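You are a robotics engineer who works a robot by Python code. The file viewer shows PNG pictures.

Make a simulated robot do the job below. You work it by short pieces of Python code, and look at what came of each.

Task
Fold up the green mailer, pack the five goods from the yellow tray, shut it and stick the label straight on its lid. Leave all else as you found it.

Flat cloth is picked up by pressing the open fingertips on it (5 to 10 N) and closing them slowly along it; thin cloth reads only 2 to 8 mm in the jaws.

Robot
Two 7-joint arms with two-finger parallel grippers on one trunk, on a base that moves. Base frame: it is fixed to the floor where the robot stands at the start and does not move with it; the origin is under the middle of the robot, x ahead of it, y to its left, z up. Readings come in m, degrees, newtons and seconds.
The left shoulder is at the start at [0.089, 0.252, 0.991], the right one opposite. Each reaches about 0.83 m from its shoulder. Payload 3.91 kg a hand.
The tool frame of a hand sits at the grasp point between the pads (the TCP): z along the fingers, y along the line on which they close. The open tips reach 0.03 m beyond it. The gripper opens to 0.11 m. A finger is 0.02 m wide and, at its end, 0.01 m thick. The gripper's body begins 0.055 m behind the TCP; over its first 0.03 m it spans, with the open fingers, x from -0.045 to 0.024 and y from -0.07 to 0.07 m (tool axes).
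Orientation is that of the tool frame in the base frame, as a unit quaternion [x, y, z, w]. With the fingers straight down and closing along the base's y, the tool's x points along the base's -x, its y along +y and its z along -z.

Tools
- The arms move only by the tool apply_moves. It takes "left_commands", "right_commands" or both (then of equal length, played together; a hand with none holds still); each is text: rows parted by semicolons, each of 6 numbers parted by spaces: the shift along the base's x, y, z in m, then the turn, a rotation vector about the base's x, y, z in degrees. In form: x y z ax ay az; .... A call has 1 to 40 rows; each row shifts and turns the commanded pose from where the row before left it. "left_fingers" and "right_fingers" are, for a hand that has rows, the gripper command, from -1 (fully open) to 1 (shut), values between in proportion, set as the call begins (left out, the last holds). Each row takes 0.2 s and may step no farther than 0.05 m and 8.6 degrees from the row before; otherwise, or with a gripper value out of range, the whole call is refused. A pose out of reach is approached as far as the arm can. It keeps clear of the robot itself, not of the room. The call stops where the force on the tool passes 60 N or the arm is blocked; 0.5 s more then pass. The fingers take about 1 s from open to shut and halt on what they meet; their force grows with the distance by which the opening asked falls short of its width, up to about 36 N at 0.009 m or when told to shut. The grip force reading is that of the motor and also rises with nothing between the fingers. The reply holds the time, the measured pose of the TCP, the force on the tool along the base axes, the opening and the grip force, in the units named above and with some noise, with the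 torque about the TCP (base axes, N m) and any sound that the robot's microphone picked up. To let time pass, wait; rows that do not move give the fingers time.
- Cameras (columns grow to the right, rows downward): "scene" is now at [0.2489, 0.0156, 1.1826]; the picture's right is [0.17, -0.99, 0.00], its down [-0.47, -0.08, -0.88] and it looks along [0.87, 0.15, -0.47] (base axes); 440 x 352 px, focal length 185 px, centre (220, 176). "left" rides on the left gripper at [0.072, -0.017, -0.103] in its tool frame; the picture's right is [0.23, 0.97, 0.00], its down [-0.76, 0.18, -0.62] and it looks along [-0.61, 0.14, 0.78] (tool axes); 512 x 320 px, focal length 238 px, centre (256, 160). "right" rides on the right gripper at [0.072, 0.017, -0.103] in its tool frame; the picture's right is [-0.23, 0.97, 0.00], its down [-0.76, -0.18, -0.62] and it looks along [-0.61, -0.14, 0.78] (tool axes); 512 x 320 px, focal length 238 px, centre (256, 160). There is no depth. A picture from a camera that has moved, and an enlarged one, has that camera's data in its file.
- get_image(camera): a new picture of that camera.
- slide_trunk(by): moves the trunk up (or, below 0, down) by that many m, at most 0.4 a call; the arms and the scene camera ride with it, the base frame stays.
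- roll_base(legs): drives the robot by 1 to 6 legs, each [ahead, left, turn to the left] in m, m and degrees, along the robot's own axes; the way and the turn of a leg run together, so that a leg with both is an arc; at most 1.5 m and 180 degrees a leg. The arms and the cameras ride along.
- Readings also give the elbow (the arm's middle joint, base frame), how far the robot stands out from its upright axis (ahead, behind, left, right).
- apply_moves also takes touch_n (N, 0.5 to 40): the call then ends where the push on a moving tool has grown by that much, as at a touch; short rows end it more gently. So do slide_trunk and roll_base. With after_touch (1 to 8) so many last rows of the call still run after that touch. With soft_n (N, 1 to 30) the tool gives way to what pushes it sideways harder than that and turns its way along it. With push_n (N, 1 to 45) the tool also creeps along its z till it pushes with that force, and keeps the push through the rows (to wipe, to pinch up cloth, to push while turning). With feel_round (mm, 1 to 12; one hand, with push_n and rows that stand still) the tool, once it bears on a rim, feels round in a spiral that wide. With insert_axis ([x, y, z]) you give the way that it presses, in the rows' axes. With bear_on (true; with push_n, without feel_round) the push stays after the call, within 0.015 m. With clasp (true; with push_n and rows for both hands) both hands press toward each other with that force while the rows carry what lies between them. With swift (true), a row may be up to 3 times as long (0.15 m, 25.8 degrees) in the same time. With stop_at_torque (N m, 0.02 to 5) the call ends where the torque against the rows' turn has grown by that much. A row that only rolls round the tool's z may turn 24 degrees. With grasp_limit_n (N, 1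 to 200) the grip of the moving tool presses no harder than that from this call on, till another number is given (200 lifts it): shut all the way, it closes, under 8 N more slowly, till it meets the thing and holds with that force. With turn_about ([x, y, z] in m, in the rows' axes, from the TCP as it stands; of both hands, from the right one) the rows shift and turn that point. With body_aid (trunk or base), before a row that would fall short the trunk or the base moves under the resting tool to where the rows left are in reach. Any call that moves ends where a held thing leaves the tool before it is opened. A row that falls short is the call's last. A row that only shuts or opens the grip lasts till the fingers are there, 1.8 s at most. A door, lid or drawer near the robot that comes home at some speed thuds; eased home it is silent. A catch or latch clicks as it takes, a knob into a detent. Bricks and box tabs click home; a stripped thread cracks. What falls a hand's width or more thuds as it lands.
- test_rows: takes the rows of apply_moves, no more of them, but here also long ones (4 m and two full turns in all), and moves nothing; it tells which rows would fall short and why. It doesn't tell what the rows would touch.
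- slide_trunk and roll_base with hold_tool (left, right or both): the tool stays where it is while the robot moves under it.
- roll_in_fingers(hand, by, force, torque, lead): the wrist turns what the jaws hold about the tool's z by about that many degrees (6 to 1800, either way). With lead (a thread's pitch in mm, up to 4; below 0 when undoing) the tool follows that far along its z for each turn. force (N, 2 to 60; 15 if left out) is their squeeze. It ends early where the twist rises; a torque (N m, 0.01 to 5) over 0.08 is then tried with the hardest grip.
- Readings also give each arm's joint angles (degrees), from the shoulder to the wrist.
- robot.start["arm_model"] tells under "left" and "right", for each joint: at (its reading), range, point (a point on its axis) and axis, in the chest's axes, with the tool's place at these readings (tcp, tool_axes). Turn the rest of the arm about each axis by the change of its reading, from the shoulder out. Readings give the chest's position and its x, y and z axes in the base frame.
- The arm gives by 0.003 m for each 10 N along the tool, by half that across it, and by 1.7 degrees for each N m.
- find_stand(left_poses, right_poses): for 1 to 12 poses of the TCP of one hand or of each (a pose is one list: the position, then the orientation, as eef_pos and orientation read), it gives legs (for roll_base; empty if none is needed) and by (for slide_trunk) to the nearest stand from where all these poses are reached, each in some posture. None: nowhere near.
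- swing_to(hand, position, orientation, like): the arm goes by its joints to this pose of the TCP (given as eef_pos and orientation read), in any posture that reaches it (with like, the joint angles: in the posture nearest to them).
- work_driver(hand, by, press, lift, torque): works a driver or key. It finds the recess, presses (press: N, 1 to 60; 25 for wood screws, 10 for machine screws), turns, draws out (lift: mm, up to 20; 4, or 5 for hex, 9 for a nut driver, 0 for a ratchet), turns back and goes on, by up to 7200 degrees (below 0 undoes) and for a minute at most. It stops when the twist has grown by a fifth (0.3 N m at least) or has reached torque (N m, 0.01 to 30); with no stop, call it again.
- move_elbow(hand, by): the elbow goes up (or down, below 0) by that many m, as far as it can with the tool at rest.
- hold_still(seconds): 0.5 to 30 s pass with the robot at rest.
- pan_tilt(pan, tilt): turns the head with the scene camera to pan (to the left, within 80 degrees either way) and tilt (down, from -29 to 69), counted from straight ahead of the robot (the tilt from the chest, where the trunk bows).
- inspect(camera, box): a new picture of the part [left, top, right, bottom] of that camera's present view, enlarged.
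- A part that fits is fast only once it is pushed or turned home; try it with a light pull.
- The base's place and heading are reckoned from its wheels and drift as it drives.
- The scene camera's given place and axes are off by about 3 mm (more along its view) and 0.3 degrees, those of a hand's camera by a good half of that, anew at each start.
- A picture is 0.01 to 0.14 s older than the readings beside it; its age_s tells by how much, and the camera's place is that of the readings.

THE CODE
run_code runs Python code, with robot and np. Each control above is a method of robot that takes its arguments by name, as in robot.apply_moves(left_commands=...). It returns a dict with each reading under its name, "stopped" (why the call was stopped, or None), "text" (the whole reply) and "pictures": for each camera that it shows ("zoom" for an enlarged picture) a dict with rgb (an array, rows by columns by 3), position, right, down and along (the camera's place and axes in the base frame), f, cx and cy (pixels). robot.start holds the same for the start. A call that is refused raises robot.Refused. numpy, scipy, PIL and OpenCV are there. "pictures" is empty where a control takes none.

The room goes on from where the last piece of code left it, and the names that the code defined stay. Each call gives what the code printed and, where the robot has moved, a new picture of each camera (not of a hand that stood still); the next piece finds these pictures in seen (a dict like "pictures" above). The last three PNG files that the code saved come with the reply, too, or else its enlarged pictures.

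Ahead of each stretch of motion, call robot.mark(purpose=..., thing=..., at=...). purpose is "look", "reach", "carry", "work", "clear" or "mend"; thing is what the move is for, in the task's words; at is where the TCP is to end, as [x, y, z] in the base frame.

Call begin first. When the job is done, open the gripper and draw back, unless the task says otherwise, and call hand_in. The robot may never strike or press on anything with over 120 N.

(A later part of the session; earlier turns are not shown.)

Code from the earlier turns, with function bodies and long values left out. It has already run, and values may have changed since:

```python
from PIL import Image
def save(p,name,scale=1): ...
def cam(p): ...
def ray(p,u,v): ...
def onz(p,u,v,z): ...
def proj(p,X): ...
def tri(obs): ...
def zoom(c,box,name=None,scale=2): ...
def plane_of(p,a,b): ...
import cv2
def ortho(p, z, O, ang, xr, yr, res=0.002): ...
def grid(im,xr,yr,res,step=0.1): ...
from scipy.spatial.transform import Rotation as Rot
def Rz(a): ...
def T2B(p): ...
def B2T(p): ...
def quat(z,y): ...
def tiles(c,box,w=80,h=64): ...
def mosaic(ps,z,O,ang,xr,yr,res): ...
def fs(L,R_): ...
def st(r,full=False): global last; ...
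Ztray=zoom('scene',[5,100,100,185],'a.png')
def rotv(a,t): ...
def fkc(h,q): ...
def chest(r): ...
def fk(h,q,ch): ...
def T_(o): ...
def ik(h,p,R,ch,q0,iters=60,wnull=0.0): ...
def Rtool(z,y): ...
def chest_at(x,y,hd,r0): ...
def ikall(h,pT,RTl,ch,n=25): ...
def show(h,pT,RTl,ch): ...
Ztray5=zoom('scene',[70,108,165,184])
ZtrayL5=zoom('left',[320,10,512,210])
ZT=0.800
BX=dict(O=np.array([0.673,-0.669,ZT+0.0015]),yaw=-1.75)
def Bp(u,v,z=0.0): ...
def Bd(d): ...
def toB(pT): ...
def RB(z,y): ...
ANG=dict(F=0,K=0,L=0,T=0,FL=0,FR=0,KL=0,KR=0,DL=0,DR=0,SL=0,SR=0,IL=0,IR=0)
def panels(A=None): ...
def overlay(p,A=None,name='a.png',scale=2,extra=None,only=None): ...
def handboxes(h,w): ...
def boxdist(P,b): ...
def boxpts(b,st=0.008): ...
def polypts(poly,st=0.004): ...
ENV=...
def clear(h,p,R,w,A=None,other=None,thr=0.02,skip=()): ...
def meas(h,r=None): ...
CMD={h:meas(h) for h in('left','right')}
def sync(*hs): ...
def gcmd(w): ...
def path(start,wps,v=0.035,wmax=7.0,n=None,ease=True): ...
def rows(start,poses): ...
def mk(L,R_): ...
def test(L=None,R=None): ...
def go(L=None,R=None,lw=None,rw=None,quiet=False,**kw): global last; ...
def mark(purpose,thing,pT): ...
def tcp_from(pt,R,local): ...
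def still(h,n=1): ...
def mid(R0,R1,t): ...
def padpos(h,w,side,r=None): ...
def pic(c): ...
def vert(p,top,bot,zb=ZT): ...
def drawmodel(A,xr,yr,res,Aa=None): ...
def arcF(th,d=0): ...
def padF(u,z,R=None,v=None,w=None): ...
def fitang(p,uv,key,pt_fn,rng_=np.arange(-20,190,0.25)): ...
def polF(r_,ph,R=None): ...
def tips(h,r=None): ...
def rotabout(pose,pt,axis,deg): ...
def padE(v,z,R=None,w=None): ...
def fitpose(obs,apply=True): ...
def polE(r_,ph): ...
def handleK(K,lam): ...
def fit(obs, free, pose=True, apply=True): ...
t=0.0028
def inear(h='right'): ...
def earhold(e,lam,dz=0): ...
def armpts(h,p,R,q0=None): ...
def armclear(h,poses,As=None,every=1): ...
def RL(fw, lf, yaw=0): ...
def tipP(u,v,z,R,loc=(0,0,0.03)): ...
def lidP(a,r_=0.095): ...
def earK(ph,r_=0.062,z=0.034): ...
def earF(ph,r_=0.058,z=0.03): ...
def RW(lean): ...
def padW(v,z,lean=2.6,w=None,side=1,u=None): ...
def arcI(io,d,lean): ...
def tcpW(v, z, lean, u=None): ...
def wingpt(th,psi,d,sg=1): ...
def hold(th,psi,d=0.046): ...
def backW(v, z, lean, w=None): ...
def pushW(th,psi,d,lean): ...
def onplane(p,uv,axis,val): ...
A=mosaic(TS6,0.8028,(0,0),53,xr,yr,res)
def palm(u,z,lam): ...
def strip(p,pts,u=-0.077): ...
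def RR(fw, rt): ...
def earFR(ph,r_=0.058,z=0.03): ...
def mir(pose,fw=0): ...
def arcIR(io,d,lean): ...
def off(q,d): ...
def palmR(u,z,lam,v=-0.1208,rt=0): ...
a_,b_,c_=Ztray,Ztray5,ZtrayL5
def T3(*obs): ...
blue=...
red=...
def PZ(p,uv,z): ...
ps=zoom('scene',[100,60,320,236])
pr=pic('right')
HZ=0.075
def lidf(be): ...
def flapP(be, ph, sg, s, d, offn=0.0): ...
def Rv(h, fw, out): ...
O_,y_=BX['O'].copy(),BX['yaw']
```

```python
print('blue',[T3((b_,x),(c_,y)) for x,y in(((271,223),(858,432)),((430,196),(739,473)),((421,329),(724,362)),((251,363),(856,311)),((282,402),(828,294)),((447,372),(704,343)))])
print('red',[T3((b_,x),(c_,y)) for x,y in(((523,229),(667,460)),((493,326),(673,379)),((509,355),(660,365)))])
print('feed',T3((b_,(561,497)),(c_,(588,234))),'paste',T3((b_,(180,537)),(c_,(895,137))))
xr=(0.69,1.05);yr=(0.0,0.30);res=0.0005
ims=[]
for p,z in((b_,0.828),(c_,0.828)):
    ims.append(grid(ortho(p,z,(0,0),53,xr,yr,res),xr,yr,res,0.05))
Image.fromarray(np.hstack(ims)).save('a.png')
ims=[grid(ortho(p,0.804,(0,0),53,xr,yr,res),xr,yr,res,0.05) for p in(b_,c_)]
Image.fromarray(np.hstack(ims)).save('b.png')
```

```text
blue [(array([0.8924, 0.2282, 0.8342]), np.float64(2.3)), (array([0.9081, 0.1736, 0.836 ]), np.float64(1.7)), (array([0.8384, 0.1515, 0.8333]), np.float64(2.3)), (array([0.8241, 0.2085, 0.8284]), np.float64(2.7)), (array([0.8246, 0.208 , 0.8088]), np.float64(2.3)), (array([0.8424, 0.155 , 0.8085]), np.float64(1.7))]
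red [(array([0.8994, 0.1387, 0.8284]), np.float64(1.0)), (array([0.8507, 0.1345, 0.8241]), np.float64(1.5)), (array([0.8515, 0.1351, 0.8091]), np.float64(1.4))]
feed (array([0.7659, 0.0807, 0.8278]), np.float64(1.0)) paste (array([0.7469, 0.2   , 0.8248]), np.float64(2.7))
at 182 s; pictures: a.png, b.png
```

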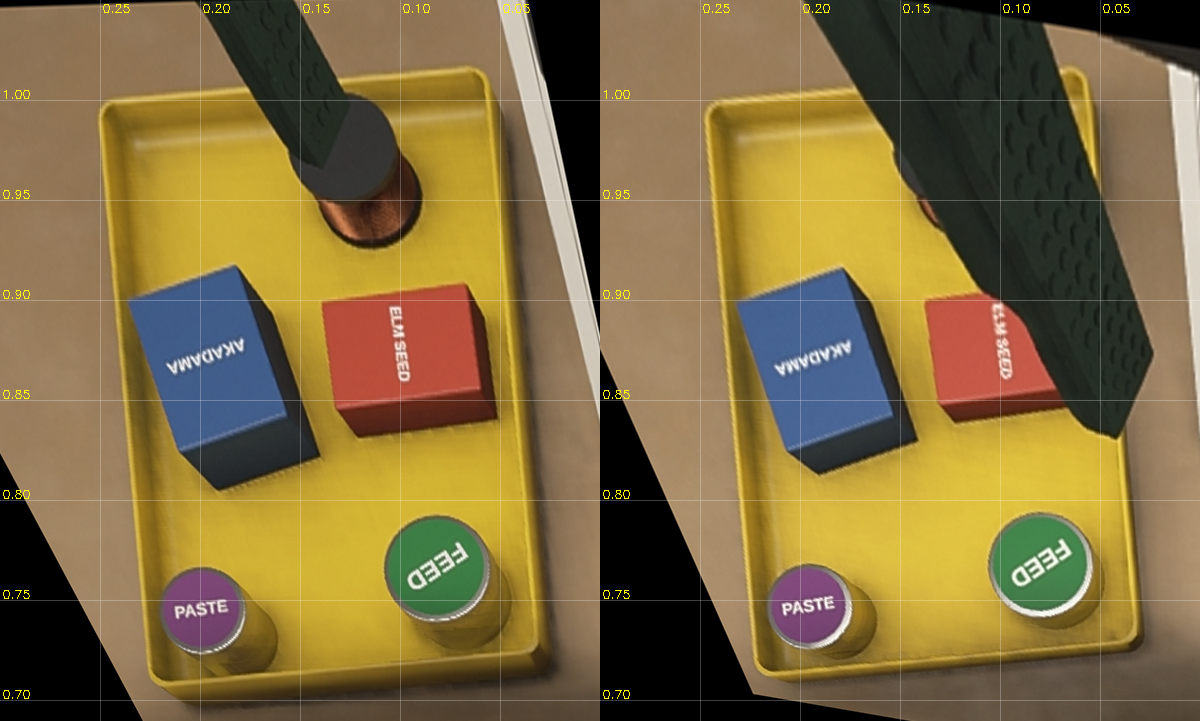

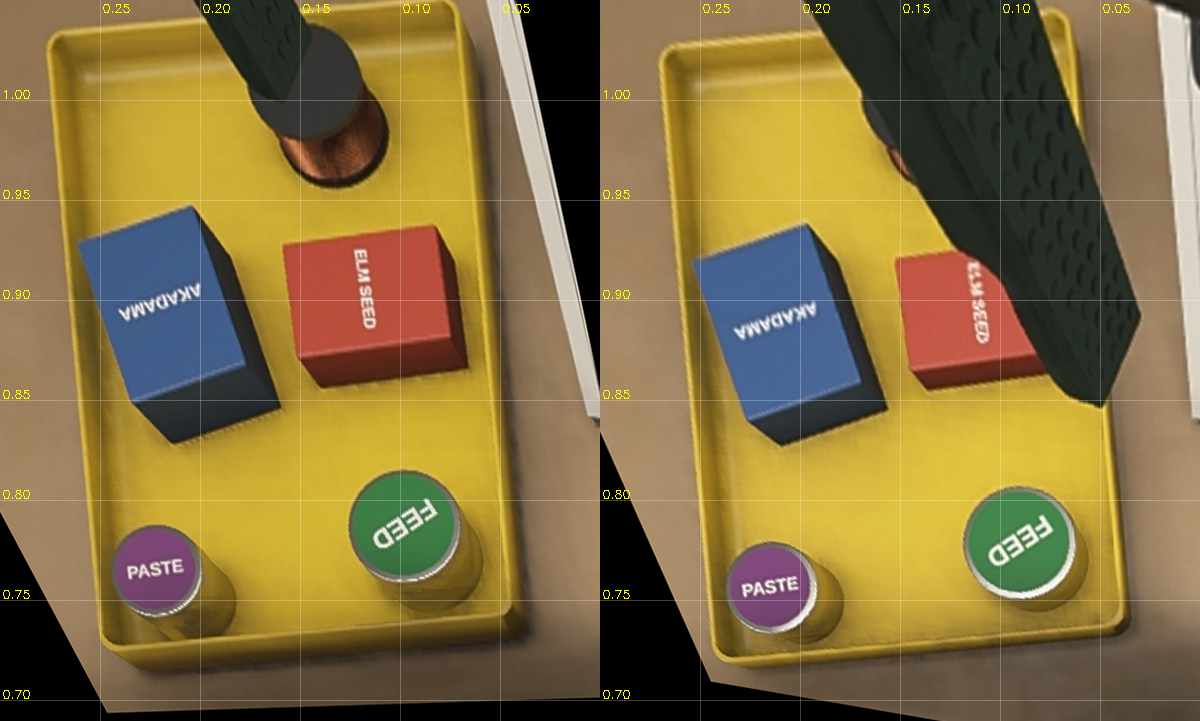

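```python
def RY(yaw,fw=0,lf=0):  # left hand down, camera to the front at yaw 0, closing along Y
    return Rz(yaw)@Rot.from_euler('YX',[-fw,-lf],degrees=True).as_matrix()@Rtool((0,0,-1),(0,1,0))
sync('left','right');pl,Rl=CMD['left'];pr_,Rr_=CMD['right']
# commanded poses lie below the measured ones after the presses
CMD['left']=(pl-np.array([0,0,0.007]),Rl);CMD['right']=(pr_-np.array([0,0,0.021]),Rr_)
A_=np.array
PL=[(pl+A([0,0,-0.003]),Rl) if False else (pl+A_([0,0,-0.003]),Rl),(pl+A_([0,0,0.001]),Rl)]
PL+=path(PL[-1],[(pl-Rl[:,2]*0.04+A_([0,0,0.006]),mid(Rl,RY(0),0.1),0.022),(A_([0.665,-0.47,0.94]),mid(Rl,RY(0),0.5),0.035),(A_([0.70,-0.35,0.975]),RY(0,3)),(A_([0.745,-0.10,0.985]),RY(4)),(A_([0.745,0.10,0.98]),RY(10))],v=0.043)
PR=[(pr_+A_([0,0,-0.009]),Rr_),(pr_+A_([0,0,0.002]),Rr_)]
PR+=path(PR[-1],[(pr_-Rr_[:,2]*0.04+A_([0,0,0.008]),Rr_,0.022),tipP(0.015,-0.135,0.115,RR(18,3)),tipP(0.04,-0.24,0.15,RR(5,8))],v=0.03)
print(len(PL),len(PR));test(L=PL,R=PR)
for i in range(3,len(PL),2): print(i,np.round(PL[i][0],3),clear('left',*PL[i],0.03,thr=0.03))
for i in range(3,len(PR)): print(i,np.round(PR[i][0],3),clear('right',*PR[i],0.03,thr=0.02))
armclear('left',PL,every=3);armclear('right',PR,every=3)
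```

```text
23 12
TEST 23 12 every row is in reach
3 [ 0.663 -0.483  0.864] FL/f+ 8, KL/f+ 8, SL/f+ 6, IL/f+ 12
5 [ 0.663 -0.479  0.914] FL/f+ 21, SL/f+ 12, IL/f- 14
7 [ 0.671 -0.45   0.954] 
9 [ 0.695 -0.37   0.973] 
11 [ 0.714 -0.293  0.979] 
13 [ 0.732 -0.214  0.983] 
15 [ 0.743 -0.137  0.985] 
17 [ 0.745 -0.064  0.985] 
19 [0.745 0.004 0.984] 
21 [0.745 0.068 0.982] 
3 [ 0.699 -0.717  0.87 ] FR/F- 17, KR/f- 10, SR/f- 11, IR/f- 6
4 [ 0.696 -0.718  0.889] KR/f- 10, SR/f- 11, IR/f- 6
5 [ 0.694 -0.722  0.917] SR/f- 12, IR/f- 8
6 [ 0.694 -0.73   0.942] 
7 [ 0.695 -0.742  0.955] 
8 [ 0.701 -0.761  0.966] 
9 [ 0.709 -0.784  0.973] 
10 [ 0.718 -0.809  0.978] 
11 [ 0.729 -0.837  0.98 ] 
   arm 0 e0 elb [ 0.78 -0.25  1.07] [ 118    1 -104  112   64  -99  136] {}
   arm 3 e0 elb [ 0.78 -0.26  1.08] [ 120    1  -99  114   69 -101  137] {}
   arm 6 e0 elb [ 0.8  -0.22  1.11] [ 123    7  -86  115   84 -102  130] {}
   arm 9 e0 elb [ 0.82 -0.1   1.1 ] [ 122   28  -77  127   96 -103  122] {}
   arm 12 e0 elb [0.79 0.04 1.1 ] [ 120   52  -71  137  102 -103  110] {}
   arm 15 e0 elb [0.7  0.16 1.09] [ 118   79  -67  140  106 -104   90] {}
   arm 18 e0 elb [0.58 0.22 1.1 ] [ 117  102  -67  138  105 -102   68] {}
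   arm 21 e0 elb [0.49 0.23 1.1 ] [ 117  117  -70  131  102 -101   48] {}
   arm 22 e0 elb [0.47 0.23 1.1 ] [ 117  120  -72  127  101 -101   42] {}
   arm 0 e0 elb [ 0.37 -0.88  1.01] [  96   56  -76  117 -121   70   41] {}
   arm 3 e0 elb [ 0.36 -0.89  1.02] [ 100   58  -74  122 -117   74   41] {}
   arm 6 e0 elb [ 0.37 -0.89  1.06] [109  57 -69 116 -98  85  32] {}
   arm 9 e0 elb [ 0.39 -0.88  1.07] [114  54 -69  99 -89  95  19] {}
   arm 11 e0 elb [ 0.42 -0.87  1.08] [117  49 -70  81 -88 101   7] {}
at 182 s; pictures: scene
```

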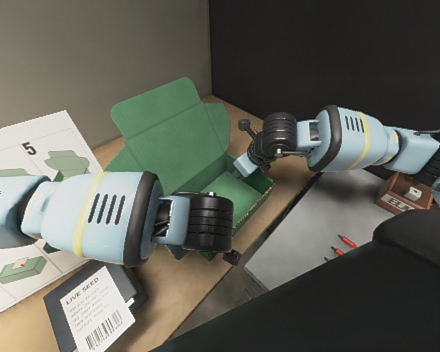

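```python
mark('clear','green mailer: side walls',PL[7][0])
r=go(L=PL[:7],R=PR[:7],lw=0.032,rw=0.032)
mark('reach','blue AKADAMA box in the yellow tray',[0.87,0.196,0.84])
r=go(L=PL[7:],R=PR[7:],lw=0.075,rw=0.0)
Lt=pic('left');save(Lt,'a.png',2);Sb=zoom('scene',[130,60,330,290]);save(Sb,'b.png',2);Rb_=pic('right');save(Rb_,'c.png',2)
```

```text
left err mm [-2.1  1.3  3.7] deg [-0.4 -2.  -1.2]
  right err mm [ 0.6  3.1 -1. ] deg [-0.7 -1.3 -0.5]
L T[0.6628, -0.469, 0.9433] F[0.1, -0.1, -0.1] w=0.0325 g=0.2 elbT[0.8, -0.22, 1.13] q[128, 7, -89, 116, 85, -99, 130]
R T[0.6943, -0.7267, 0.9411] F[-0.3, -0.7, 0.2] w=0.0324 g=0.0 elbT[0.37, -0.89, 1.05] q[108, 57, -69, 118, -100, 85, 34]
  stopped: None | t: 184.3 | left joints allow a turn about the tool's z of: [300.0, -40.0] | right joints allow a turn about the tool's z of: [140.0, -200.0]
  left err mm [-1.5  0.5  4.1] deg [-0.5 -2.2 -1.2]
  right err mm [0.3 2.9 1.9] deg [-0.5 -1.1 -1. ]
L T[0.7435, 0.1005, 0.9841] F[0.7, -0.2, 0.3] w=0.0747 g=0.0 elbT[0.46, 0.23, 1.11] q[117, 122, -70, 128, 101, -100, 39]
R T[0.7292, -0.8342, 0.9815] F[0.8, -0.3, -1.1] w=0.0001 g=26.6 elbT[0.42, -0.88, 1.08] q[116, 50, -68, 83, -89, 101, 10]
  stopped: None | t: 188.1 | left joints allow a turn about the tool's z of: [210.0, -130.0] | right joints allow a turn about the tool's z of: [160.0, -180.0]
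at 188 s; pictures: scene, right, left, a.png, b.png, c.png
```

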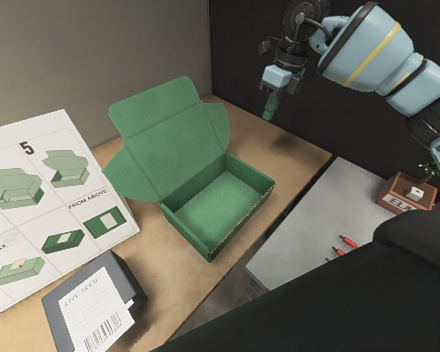

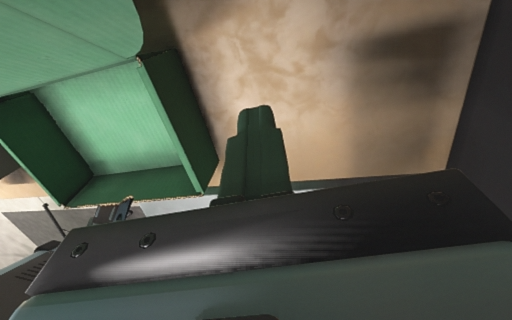

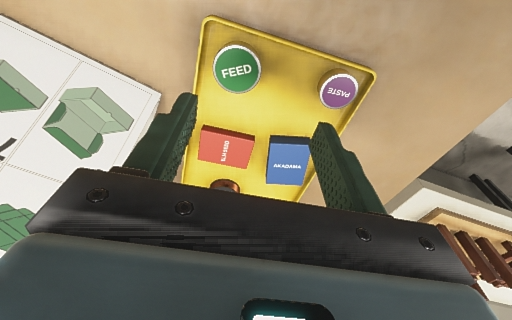

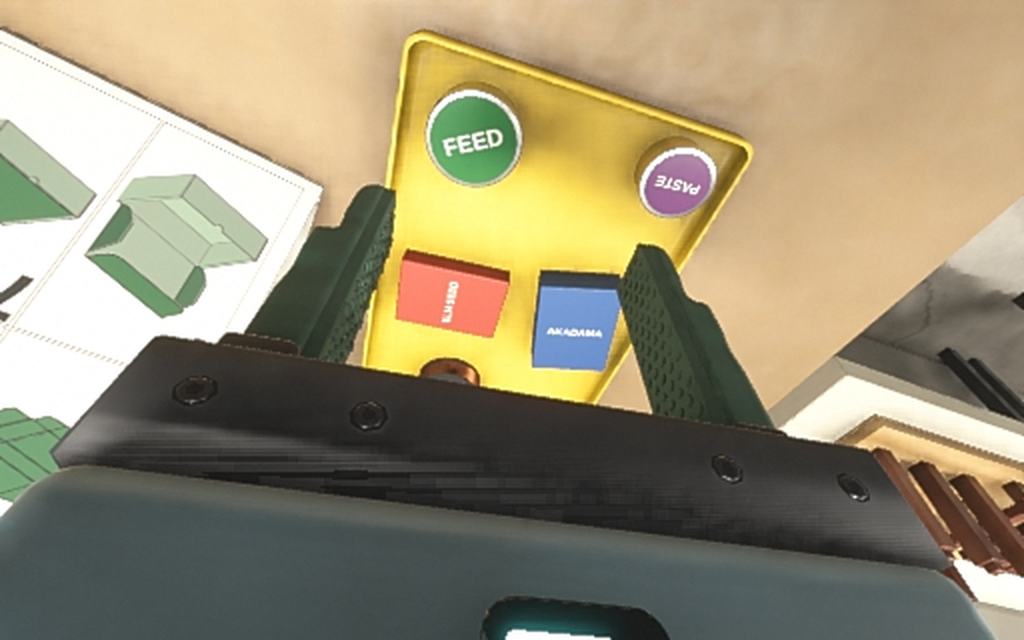

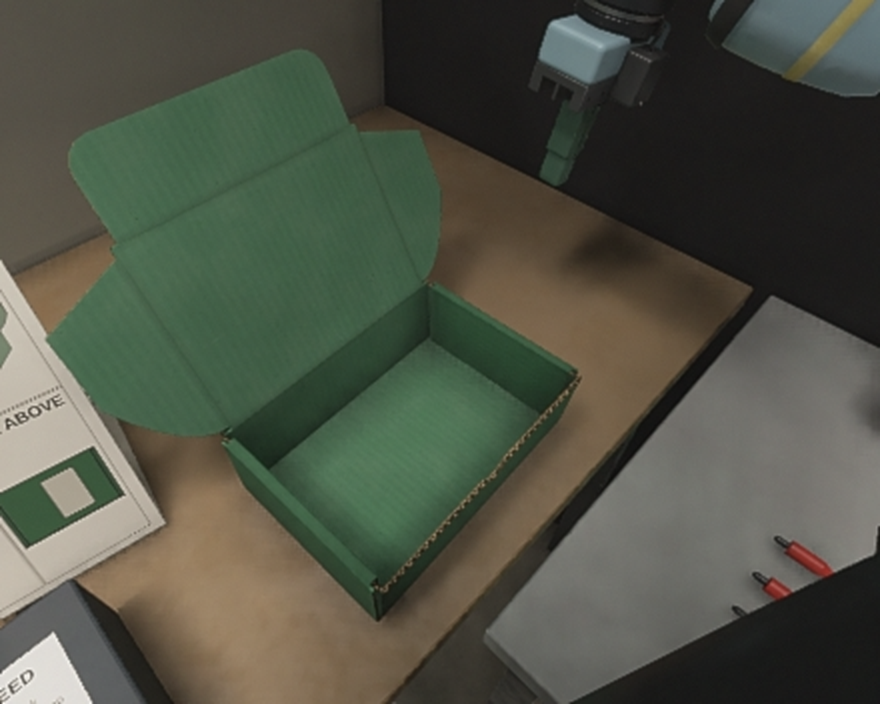

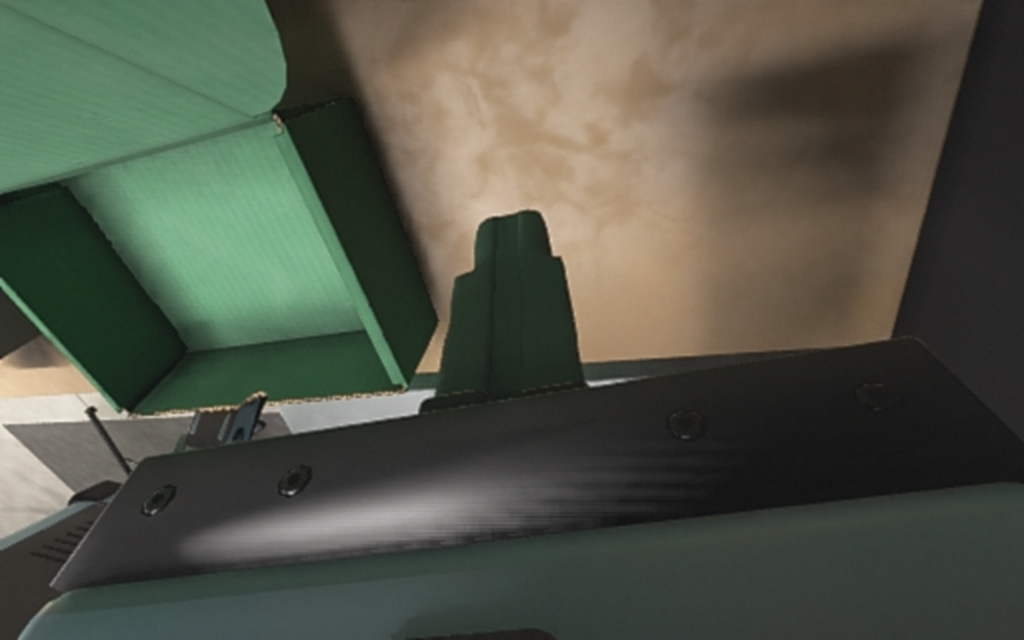

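```python
sync('left','right')
fit([(Sb,(431/2,338/2),(0.0786,-0.1135,t)),(Sb,(269/2,470/2),(0.0786,0.1135,t)) ,(Sb,(379/2,620/2),(-0.0805,0.1235,0.0)),(Sb,(353/2,124/2),('L',1)),(Sb,(111/2,247/2),('L',2)),(Sb,(419/2,130/2),('DR',4)),(Sb,(47/2,341/2),('DL',4)),
     (Sb,(580/2,377/2),('F',1)),(Sb,(381/2,592/2),('F',2)),(Rb_,(187/2,351/2),(-0.0786,0.1135,t)),(Rb_,(437/2,321/2),(-0.0805,-0.1235,0.0)),(Rb_,(354/2,97/2),(0.0805,-0.1235,0.0))][:1]+
    [(Sb,(379/2,620/2),(-0.0805,0.1235,0.0)),(Sb,(353/2,124/2),('L',1)),(Sb,(111/2,247/2),('L',2)),(Sb,(419/2,130/2),('DR',4)),(Sb,(47/2,341/2),('DL',4)),
     (Sb,(580/2,377/2),('F',1)),(Sb,(381/2,592/2),('F',2)),(Rb_,(187/2,351/2),(-0.0786,0.1135,t)),(Rb_,(437/2,321/2),(-0.0805,-0.1235,0.0)),(Rb_,(354/2,97/2),(0.0805,-0.1235,0.0))],['K','L','F'])
overlay(Sb,None,'c.png')
Lz=zoom('left',[150,5,420,205]);save(Lz,'b.png',2)
TL=tiles('left',[175,10,385,205],96,60)
xr=(0.70,1.0);yr=(0.01,0.28);res=0.0004
Image.fromarray(np.hstack([grid(mosaic(TL,z,(0,0),53,xr,yr,res),xr,yr,res,0.02) for z in(0.826,0.804)])).save('a.png')
```

```text
pose [ 0.6845 -0.598   2.117 ] {'K': 85.5, 'L': -26.2, 'F': 84.9} res mm [-3.8 -0.7 -3.4  2.1  2.   1.1  0.5  1.5 -1.1  0.3 -0.8 -2.9  0.5  0.
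 -0.3 -0.3  3.7  0.2  2.   0.2  0.6  0.6]
at 188 s; pictures: c.png, b.png, a.png
```

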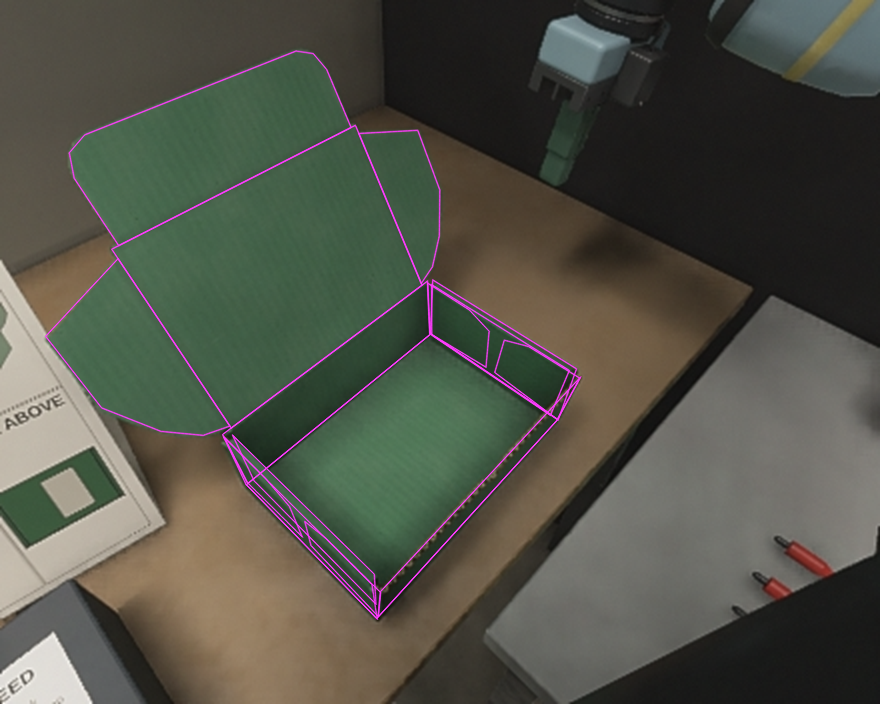

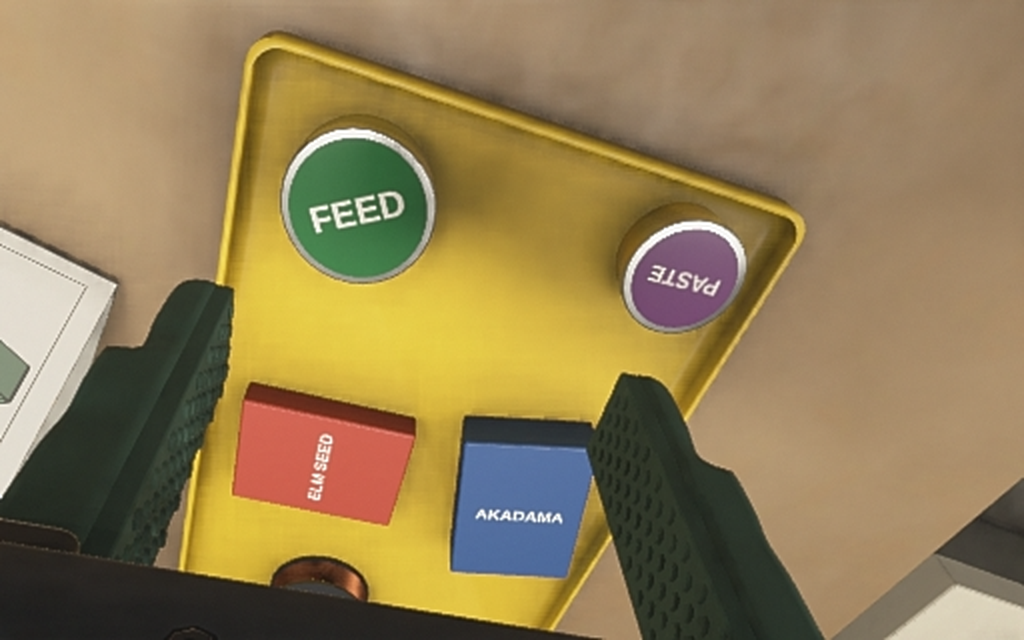

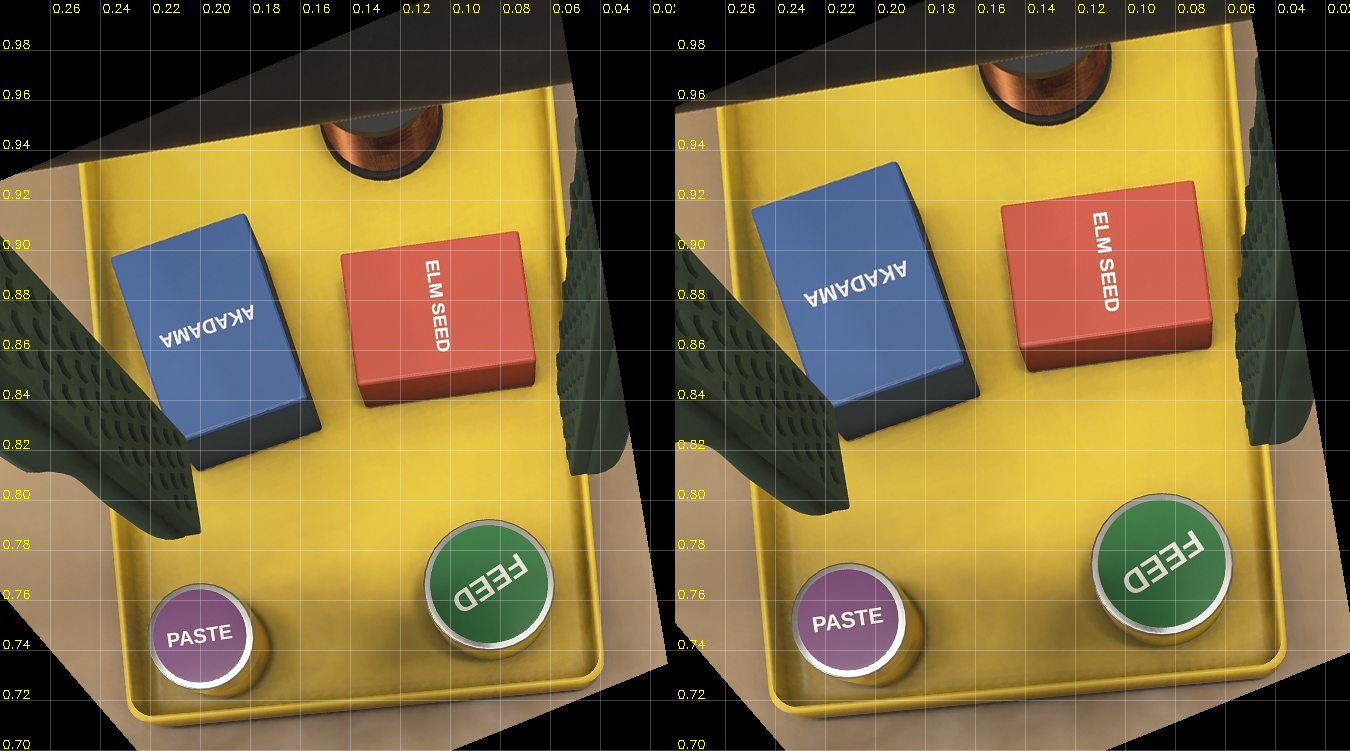

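```python
def lowpts(poly,z0,z1):
    out=[]
    for i in range(len(poly)):
        a,b=np.array(poly[i]),np.array(poly[(i+1)%len(poly)])
        for z in np.arange(z0,z1+1e-6,0.003): out.append(np.c_[np.linspace(a,b,int(np.linalg.norm(b-a)/0.002)+2),np.full(int(np.linalg.norm(b-a)/0.002)+2,z)])
    return np.vstack(out)
ENV['tray']=lowpts([(0.7140,0.2313),(0.7310,0.0418),(1.020,0.0664),(1.004,0.256)],0.804,0.816)
G={'blue':dict(name='blue AKADAMA box',p=(0.8652,0.1959),yaw=18.2,w=0.0565,to=(0.029,0.060),z=0.838),
   'paste':dict(name='PASTE tin',p=(0.7498,0.1989),yaw=-38,w=0.0425,to=(0.001,-0.068),z=0.840),
   'red':dict(name='red ELM SEED box',p=(0.883,0.1055),yaw=-82.6,w=0.0535,to=(0.035,-0.014),z=0.837),
   'spool':dict(name='spool of copper wire',p=(0.9765,0.132),yaw=15,w=0.053,to=(-0.036,-0.011),z=0.837),
   'feed':dict(name='FEED tin',p=(0.769,0.0863),yaw=50,w=0.0524,to=(-0.034,0.061),z=0.839)}
def gp(g,dz=0): return (A_([*g['p'],g['z']+dz]),RY(g['yaw']))
def pp(g,dz=0): return (Bp(*g['to'],g['z']-ZT-0.0005+dz),RY(BX['yaw']))
def carry(g,zend=0.0):
    y0,y1=g['yaw'],BX['yaw'];p=A_(g['p']);e=pp(g)[0]
    Ry=lambda k: RY(y0+(y1-y0)*k)
    w=[(gp(g,0.025)[0],Ry(0),0.022),(A_([p[0]*0.85+0.78*0.15,p[1]*0.85-0.015,0.915]),Ry(0.08),0.036),(A_([0.775+0.1*(p[0]-0.78),-0.08,0.95]),Ry(0.42)),(A_([0.748,-0.30,0.958]),Ry(0.75)),(A_([e[0]*0.8+0.70*0.2,min(-0.46,e[1]+0.09),0.955]),Ry(0.96)),(e+A_([0,0.008,0.098]),Ry(1),0.034),(e+A_([0,0,0.06]),Ry(1),0.028)]
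    if zend<0.06: w+=[(e+A_([0,0,0.015]),Ry(1),0.024),(e+A_([0,0,zend]),Ry(1),0.012)]
    return path(gp(g),w,v=0.046)
def back(g0,g,zend=0.0):
    y0,y1=BX['yaw'],g['yaw'];p=A_(g['p']);e=pp(g0)[0]
    Ry=lambda k: RY(y0+(y1-y0)*k)
    w=[(e+A_([0,0,0.035]),Ry(0),0.024),(e+A_([0,0,0.075]),Ry(0),0.034),(e+A_([0,0.03,0.108]),Ry(0.02),0.038),(A_([0.745,-0.30,0.958]),Ry(0.25)),(A_([0.775+0.1*(p[0]-0.78),-0.08,0.95]),Ry(0.58)),(A_([p[0]*0.88+0.78*0.12,p[1]*0.88-0.012,0.915]),Ry(0.94)),(gp(g,max(zend,0.04))[0],Ry(1),0.03)]
    if zend<0.04: w+=[(gp(g,zend)[0],Ry(1),0.016)]
    return path(pp(g0),w,v=0.046)
for k,g in G.items():
    w=g['w']+0.007
    q,e,_=armpts('left',*gp(g));q2,e2,_=armpts('left',*pp(g),[113,0,-92,80,83,-87,105])
    print(k,'pick e%.0f'%(e*1000),np.round(q).astype(int),clear('left',*gp(g),w,thr=0.03),'| place e%.0f'%(e2*1000),np.round(q2).astype(int),clear('left',*pp(g),w,thr=0.012,other=(*meas('right'),0)))
g=G['blue']
PA=path(CMD['left'],[(A_([0.84,0.178,0.92]),RY(16)),(gp(g,0.035)[0],RY(g['yaw']),0.03),(*gp(g),0.016)],v=0.04)
PC=carry(g);print(len(PA),len(PC),max(np.linalg.norm(PC[i+1][0]-PC[i][0]) for i in range(len(PC)-1)))
test(L=PA+PC)
for i in range(0,len(PC),2): print(i,np.round(PC[i][0],3),clear('left',*PC[i],0.06,thr=0.03))
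armclear('left',PA+PC,every=4)
```

```text
blue pick e0 [113 105 -94  93  92 -78  29] tray/f+ 5, table/f+ 8.0 | place e0 [114   4 -92  91  83 -88 112] base/f+ 6, KL/F+ 11, IL/F+ 7, table/f+ 7.5
paste pick e0 [117 125 -98 113  87 -79 -27] tray/f- 2, table/f+ 10.0 | place e0 [114 -22 -91  53  84 -87 100] base/f+ 8, FR/F- 10, KR/F- 10, SR/F- 12, IR/F- 6, table/f+ 9.5
red pick e0 [111  98 -92 102  89 -79 -56] table/f+ 7.0 | place e0 [114  -9 -91  69  83 -87 103] base/f+ 5, table/f+ 6.5
spool pick e0 [109  84 -87  74  91 -81  28] tray/f- 21, table/f+ 7.0 | place e0 [113 -12 -92  78  83 -88 115] base/f+ 5, table/f+ 6.5
feed pick e0 [110 115 -94 126  86 -76  84] tray/f- 6, table/f+ 9.0 | place e0 [113   0 -92  98  82 -89 123] base/f+ 7, IL/F+ 8, table/f+ 8.5
9 27 0.04650674281538399
TEST 36 0 every row is in reach
0 [0.865 0.196 0.854] tray/f+ 11, table/f+ 24.3
2 [0.859 0.175 0.898] 
4 [0.844 0.123 0.924] 
6 [0.82  0.051 0.938] 
8 [ 0.794 -0.036  0.947] 
10 [ 0.776 -0.121  0.952] 
12 [ 0.763 -0.209  0.956] 
14 [ 0.748 -0.297  0.958] 
16 [ 0.724 -0.386  0.957] 
18 [ 0.709 -0.464  0.955] 
20 [ 0.711 -0.525  0.939] 
22 [ 0.711 -0.537  0.897] KL/f+ 19, SL/f+ 20, IL/f+ 15
24 [ 0.711 -0.537  0.858] base/f+ 26, KL/F+ 13, SL/F+ 14, IL/F+ 9, table/f+ 27.6
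26 [ 0.711 -0.537  0.837] base/f+ 6, FL/F+ 29, KL/F+ 13, L/body 27, DL/body 27, SL/rail 14, IL/F+ 9, table/f+ 7.5
   arm 0 e0 elb [0.48 0.23 1.11] [116 119 -73 121  99 -98  36] {}
   arm 4 e0 elb [0.55 0.22 1.1 ] [112 108 -83  97  93 -88  29] {}
   arm 8 e0 elb [0.56 0.22 1.1 ] [109 105 -92  93  92 -77  29] {}
   arm 12 e0 elb [0.55 0.22 1.1 ] [113 107 -81 103  93 -91  36] {}
   arm 16 e0 elb [0.58 0.22 1.1 ] [115 101 -75 126  96 -96  62] {}
   arm 20 e0 elb [0.72 0.13 1.09] [ 117   73  -73  136   99 -100   96] {}
   arm 24 e0 elb [ 0.82 -0.05  1.09] [ 120   37  -77  125   97 -101  116] {}
   arm 28 e0 elb [ 0.8  -0.21  1.09] [121  10 -81 100  92 -99 116] {}
   arm 32 e0 elb [ 0.79 -0.24  1.05] [115   4 -87  92  84 -93 113] {}
   arm 35 e0 elb [ 0.79 -0.24  1.03] [112   4 -90  91  81 -90 112] {'DL': 36}
at 188 s; pictures: scene
```

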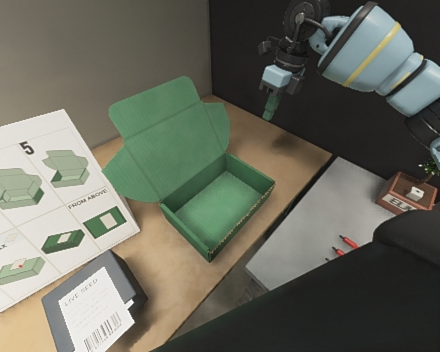

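```python
g=G['blue']
PA=path(CMD['left'],[(A_([0.84,0.178,0.92]),RY(16)),(*gp(g,0.028),0.03)],v=0.04)
mark('reach',g['name'],gp(g)[0])
r=go(L=PA,lw=g['w']+0.008)
def look(z,c,half=0.07,res=0.0003,name='a.png',w=None,pose=None,h='left'):
    p=pic(h);X=proj(p,T2B(A_([c[0],c[1],z])));ts=tiles(h,[max(0,X[0]-140),max(0,X[1]-100),min(512,X[0]+140),min(320,X[1]+80)],128,80)
    xr=(c[0]-half,c[0]+half);yr=(c[1]-half,c[1]+half)
    im=grid(mosaic(ts,z,(0,0),53,xr,yr,res),xr,yr,res,0.02)
    if w:
        P,R=pose
        for s in(-1,1):
            q=np.array([P+R@A_([x,s*(w/2+y),0.03]) for x,y in((-.01,0),(.01,0),(.01,.01),(-.01,.01))])
            cv2.polylines(im,[np.round(np.c_[(yr[1]-q[:,1])/res,(xr[1]-q[:,0])/res]).astype(np.int32)],True,(255,0,255),1)
    return im
im=np.hstack([look(z,g['p'],w=g['w']+0.008,pose=gp(g)) for z in(0.825,0.8155)]);Image.fromarray(im).save('a.png')
```

```text
left err mm [0.1 2.6 0.1] deg [-0.   0.3 -0. ]
L T[0.8653, 0.1985, 0.8661] F[-0.5, 0.8, -0.9] w=0.0646 g=0.1 elbT[0.56, 0.22, 1.1] q[109, 105, -87, 93, 93, -82, 28]
R T[0.7294, -0.8338, 0.9817] F[-1.0, -0.2, -0.3] w=0.0001 g=26.6 elbT[0.42, -0.88, 1.08] q[116, 50, -68, 83, -89, 101, 10]
  stopped: None | t: 190.0 | left joints allow a turn about the tool's z of: [200.0, -140.0]
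at 190 s; pictures: scene, left, a.png
```

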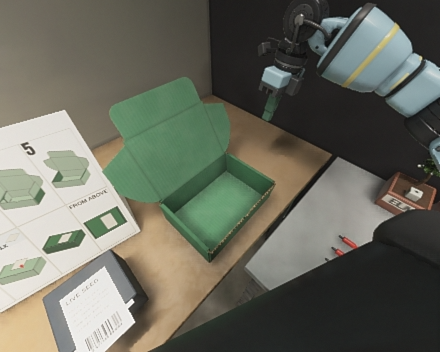

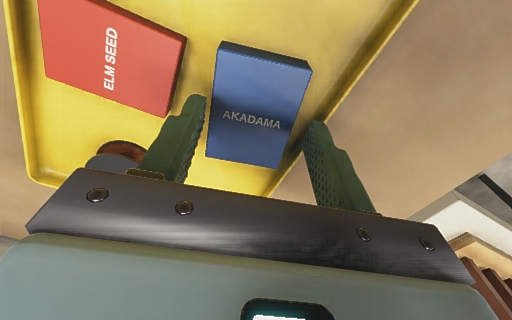

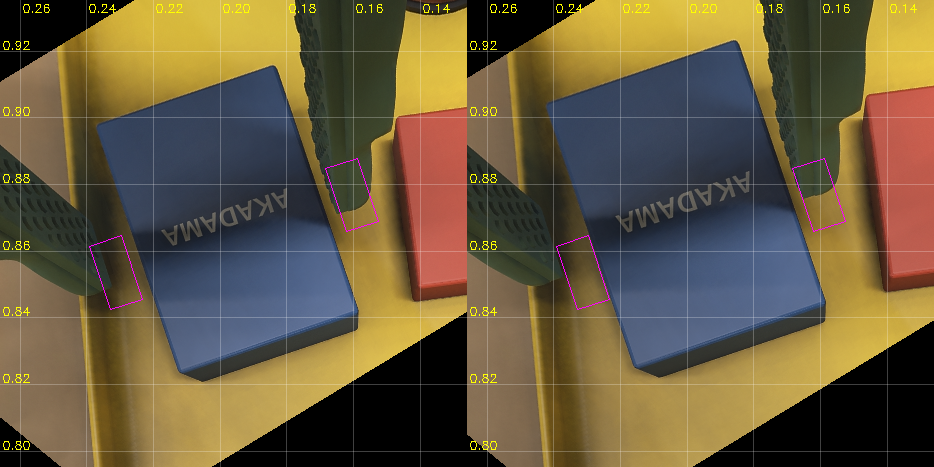

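```python
def wt(r): return [l for l in r['text'].split('\n') if 'left_mean' in l]
r=go(L=path(CMD['left'],[(gp(g)[0]+A_([0,-0.0005,0]),gp(g)[1])],n=3))
r=go(L=still('left',2),lw=g['w']-0.006)
```

```text
left err mm [ 0.4  2.6 -0.8] deg [-0.   0.3 -0. ]
L T[0.8656, 0.198, 0.8372] F[-0.6, 0.6, 1.0] w=0.0646 g=0.1 elbT[0.57, 0.22, 1.1] q[107, 104, -90, 92, 93, -76, 28]
R T[0.7294, -0.8338, 0.9817] F[-1.0, -0.5, 0.2] w=0.0001 g=25.7 elbT[0.42, -0.88, 1.08] q[116, 50, -68, 83, -89, 101, 9]
  stopped: None | t: 190.9 | left joints allow a turn about the tool's z of: [200.0, -140.0]
  left err mm [ 0.3  2.4 -0.6] deg [-0.   0.3 -0. ]
L T[0.8655, 0.1978, 0.8374] F[0.5, -0.3, -0.8] w=0.0573 g=24.7 elbT[0.57, 0.22, 1.1] q[107, 104, -90, 92, 93, -76, 28]
R T[0.7294, -0.8338, 0.9817] F[-0.2, -0.8, -0.3] w=0.0001 g=26.4 elbT[0.42, -0.88, 1.08] q[116, 50, -68, 83, -89, 101, 9]
  stopped: None | t: 191.7 | left_mean force: [-0.1, -0.07, 0.41] | right_mean force: [0.06, 0.16, 0.17] | left joints allow a turn about the tool's z of: [200.0, -140.0]
at 192 s; pictures: scene, left
```

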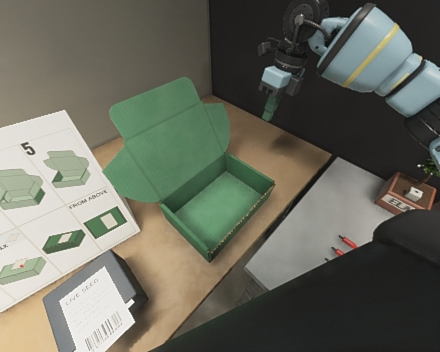

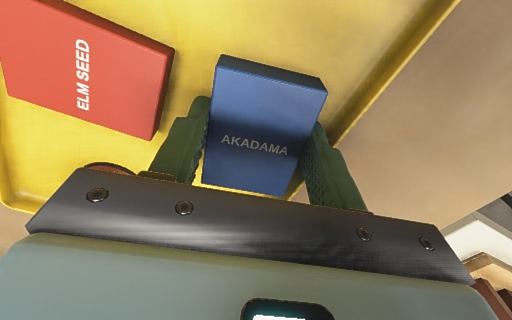

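```python
g['w']=0.0575
mark('carry',g['name'],pp(g)[0])
PC=carry(g,0.06)
r=go(L=PC)
print(np.round(toB(meas('left')[0]),4))
overlay(pic('left'),None,'a.png',only=('base','F','K','IL','IR','SL','SR'));overlay(pic('right'),None,'b.png')
```

```text
left err mm [-0.8 -0.2 -0.1] deg [ 0.1 -0.2  0.1]
L T[0.7105, -0.5371, 0.8974] F[0.6, -0.0, -1.8] w=0.0573 g=25.0 elbT[0.79, -0.24, 1.07] q[117, 4, -86, 92, 86, -94, 113]
R T[0.7294, -0.8338, 0.9818] F[-0.5, 0.1, -0.3] w=0.0001 g=26.6 elbT[0.41, -0.88, 1.08] q[116, 50, -69, 83, -89, 100, 9]
  stopped: None | t: 197.0 | left joints allow a turn about the tool's z of: [280.0, -60.0]
[0.0282 0.0598 0.0974]
at 197 s; pictures: scene, left, a.png, b.png
```

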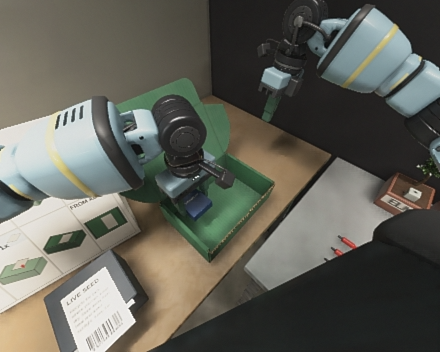

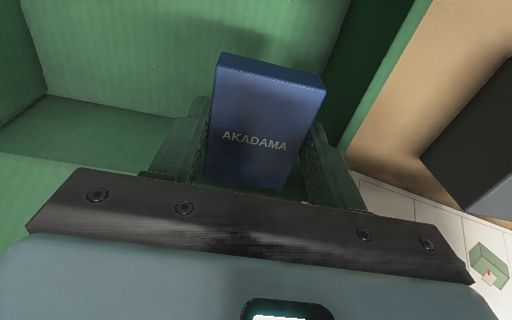

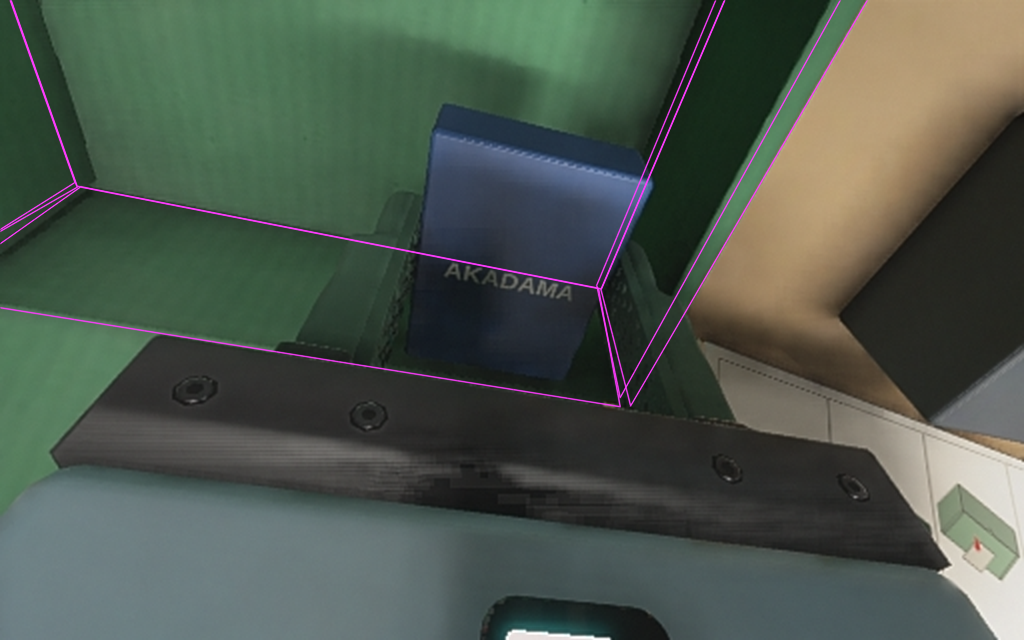

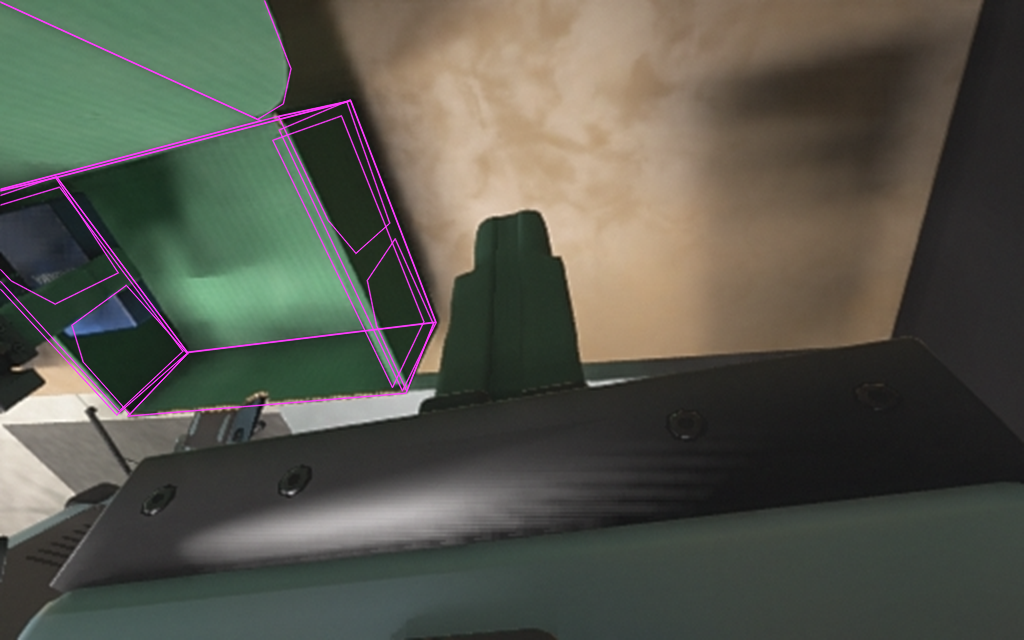

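```python
p=pic('left')
print([onplane(p,(a/2,b/2),2,t) for a,b in((97,178),(44,0),(645,150),(700,0),(300,218))],[onplane(p,(a/2,b/2),2,0.080) for a,b in((682,288),(827,0),(700,288),(866,0))])
e=pp(g)[0]
r=go(L=path(CMD['left'],[(e+A_([0,0,0.014]),pp(g)[1],0.024),(e,pp(g)[1],0.010)],ease=False)+[pp(g)])
```

```text
[array([ 0.0732, -0.1099,  0.0028]), array([ 0.0078, -0.1083,  0.0028]), array([0.009 , 0.1137, 0.0028]), array([-0.0435,  0.1117,  0.0028]), array([ 0.073 , -0.0262,  0.0028])] [array([0.0246, 0.1144, 0.08  ]), array([-0.0501,  0.1113,  0.08  ]), array([0.0234, 0.1197, 0.08  ]), array([-0.0519,  0.1192,  0.08  ])]
  left err mm [-1.   0.3  3.1] deg [ 0.  -0.8  0.1]
L T[0.7103, -0.5367, 0.8406] F[-2.2, -0.6, 7.1] w=0.0573 g=24.8 elbT[0.78, -0.24, 1.04] q[113, 4, -91, 91, 81, -89, 112]
R T[0.7289, -0.8332, 0.9822] F[0.4, 0.5, 0.0] w=0.0001 g=26.2 elbT[0.42, -0.88, 1.08] q[116, 50, -68, 83, -89, 101, 9]
  stopped: None | t: 198.2 | left joints allow a turn about the tool's z of: [280.0, -60.0]
at 198 s; pictures: scene, left
```

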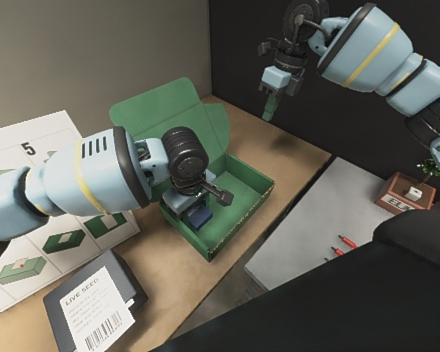

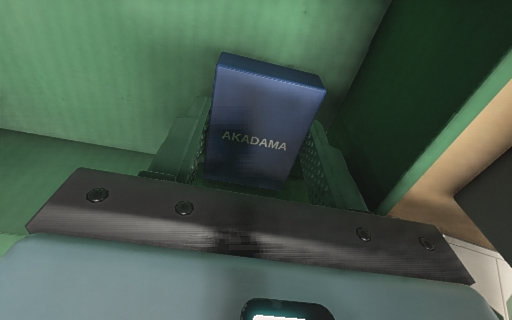

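```python
g0=G['blue'];g=G['paste']
G['paste']['to']=(-0.003,-0.065);G['red']['to']=(0.030,-0.012);G['spool']['to']=(-0.040,-0.009);G['feed']['to']=(-0.038,0.062)
PBk=back(g0,g,0.028)
p,R=CMD['left']
mark('clear',g0['name'],pp(g0,0.1)[0])
r=go(L=[(p+A_([0,0,0.001]),R),(p+A_([0,0,0.003]),R)]+PBk[:6],lw=g0['w']+0.006,quiet=True)
mark('reach',g['name'],gp(g)[0])
r=go(L=PBk[6:],lw=g['w']+0.006)
im=np.hstack([look(z,g['p'],half=0.05,res=0.0002,w=g['w']+0.006,pose=gp(g)) for z in(0.8225,0.8155)]);Image.fromarray(im).save('a.png')
Sb=zoom('scene',[150,130,290,270],'b.png')
```

```text
left err mm [-1.   1.4 -2. ] deg [0.  0.  0.2]
L T[0.7488, 0.2003, 0.866] F[-0.3, 0.7, 0.0] w=0.0487 g=0.1 elbT[0.44, 0.23, 1.1] q[114, 125, -93, 114, 90, -81, -27]
R T[0.7292, -0.8339, 0.9833] F[-0.3, -0.3, 0.2] w=0.0001 g=26.5 elbT[0.41, -0.88, 1.08] q[116, 50, -68, 83, -89, 101, 10]
  stopped: None | t: 204.4 | left joints allow a turn about the tool's z of: [140.0, -190.0]
at 204 s; pictures: scene, left, a.png, b.png
```

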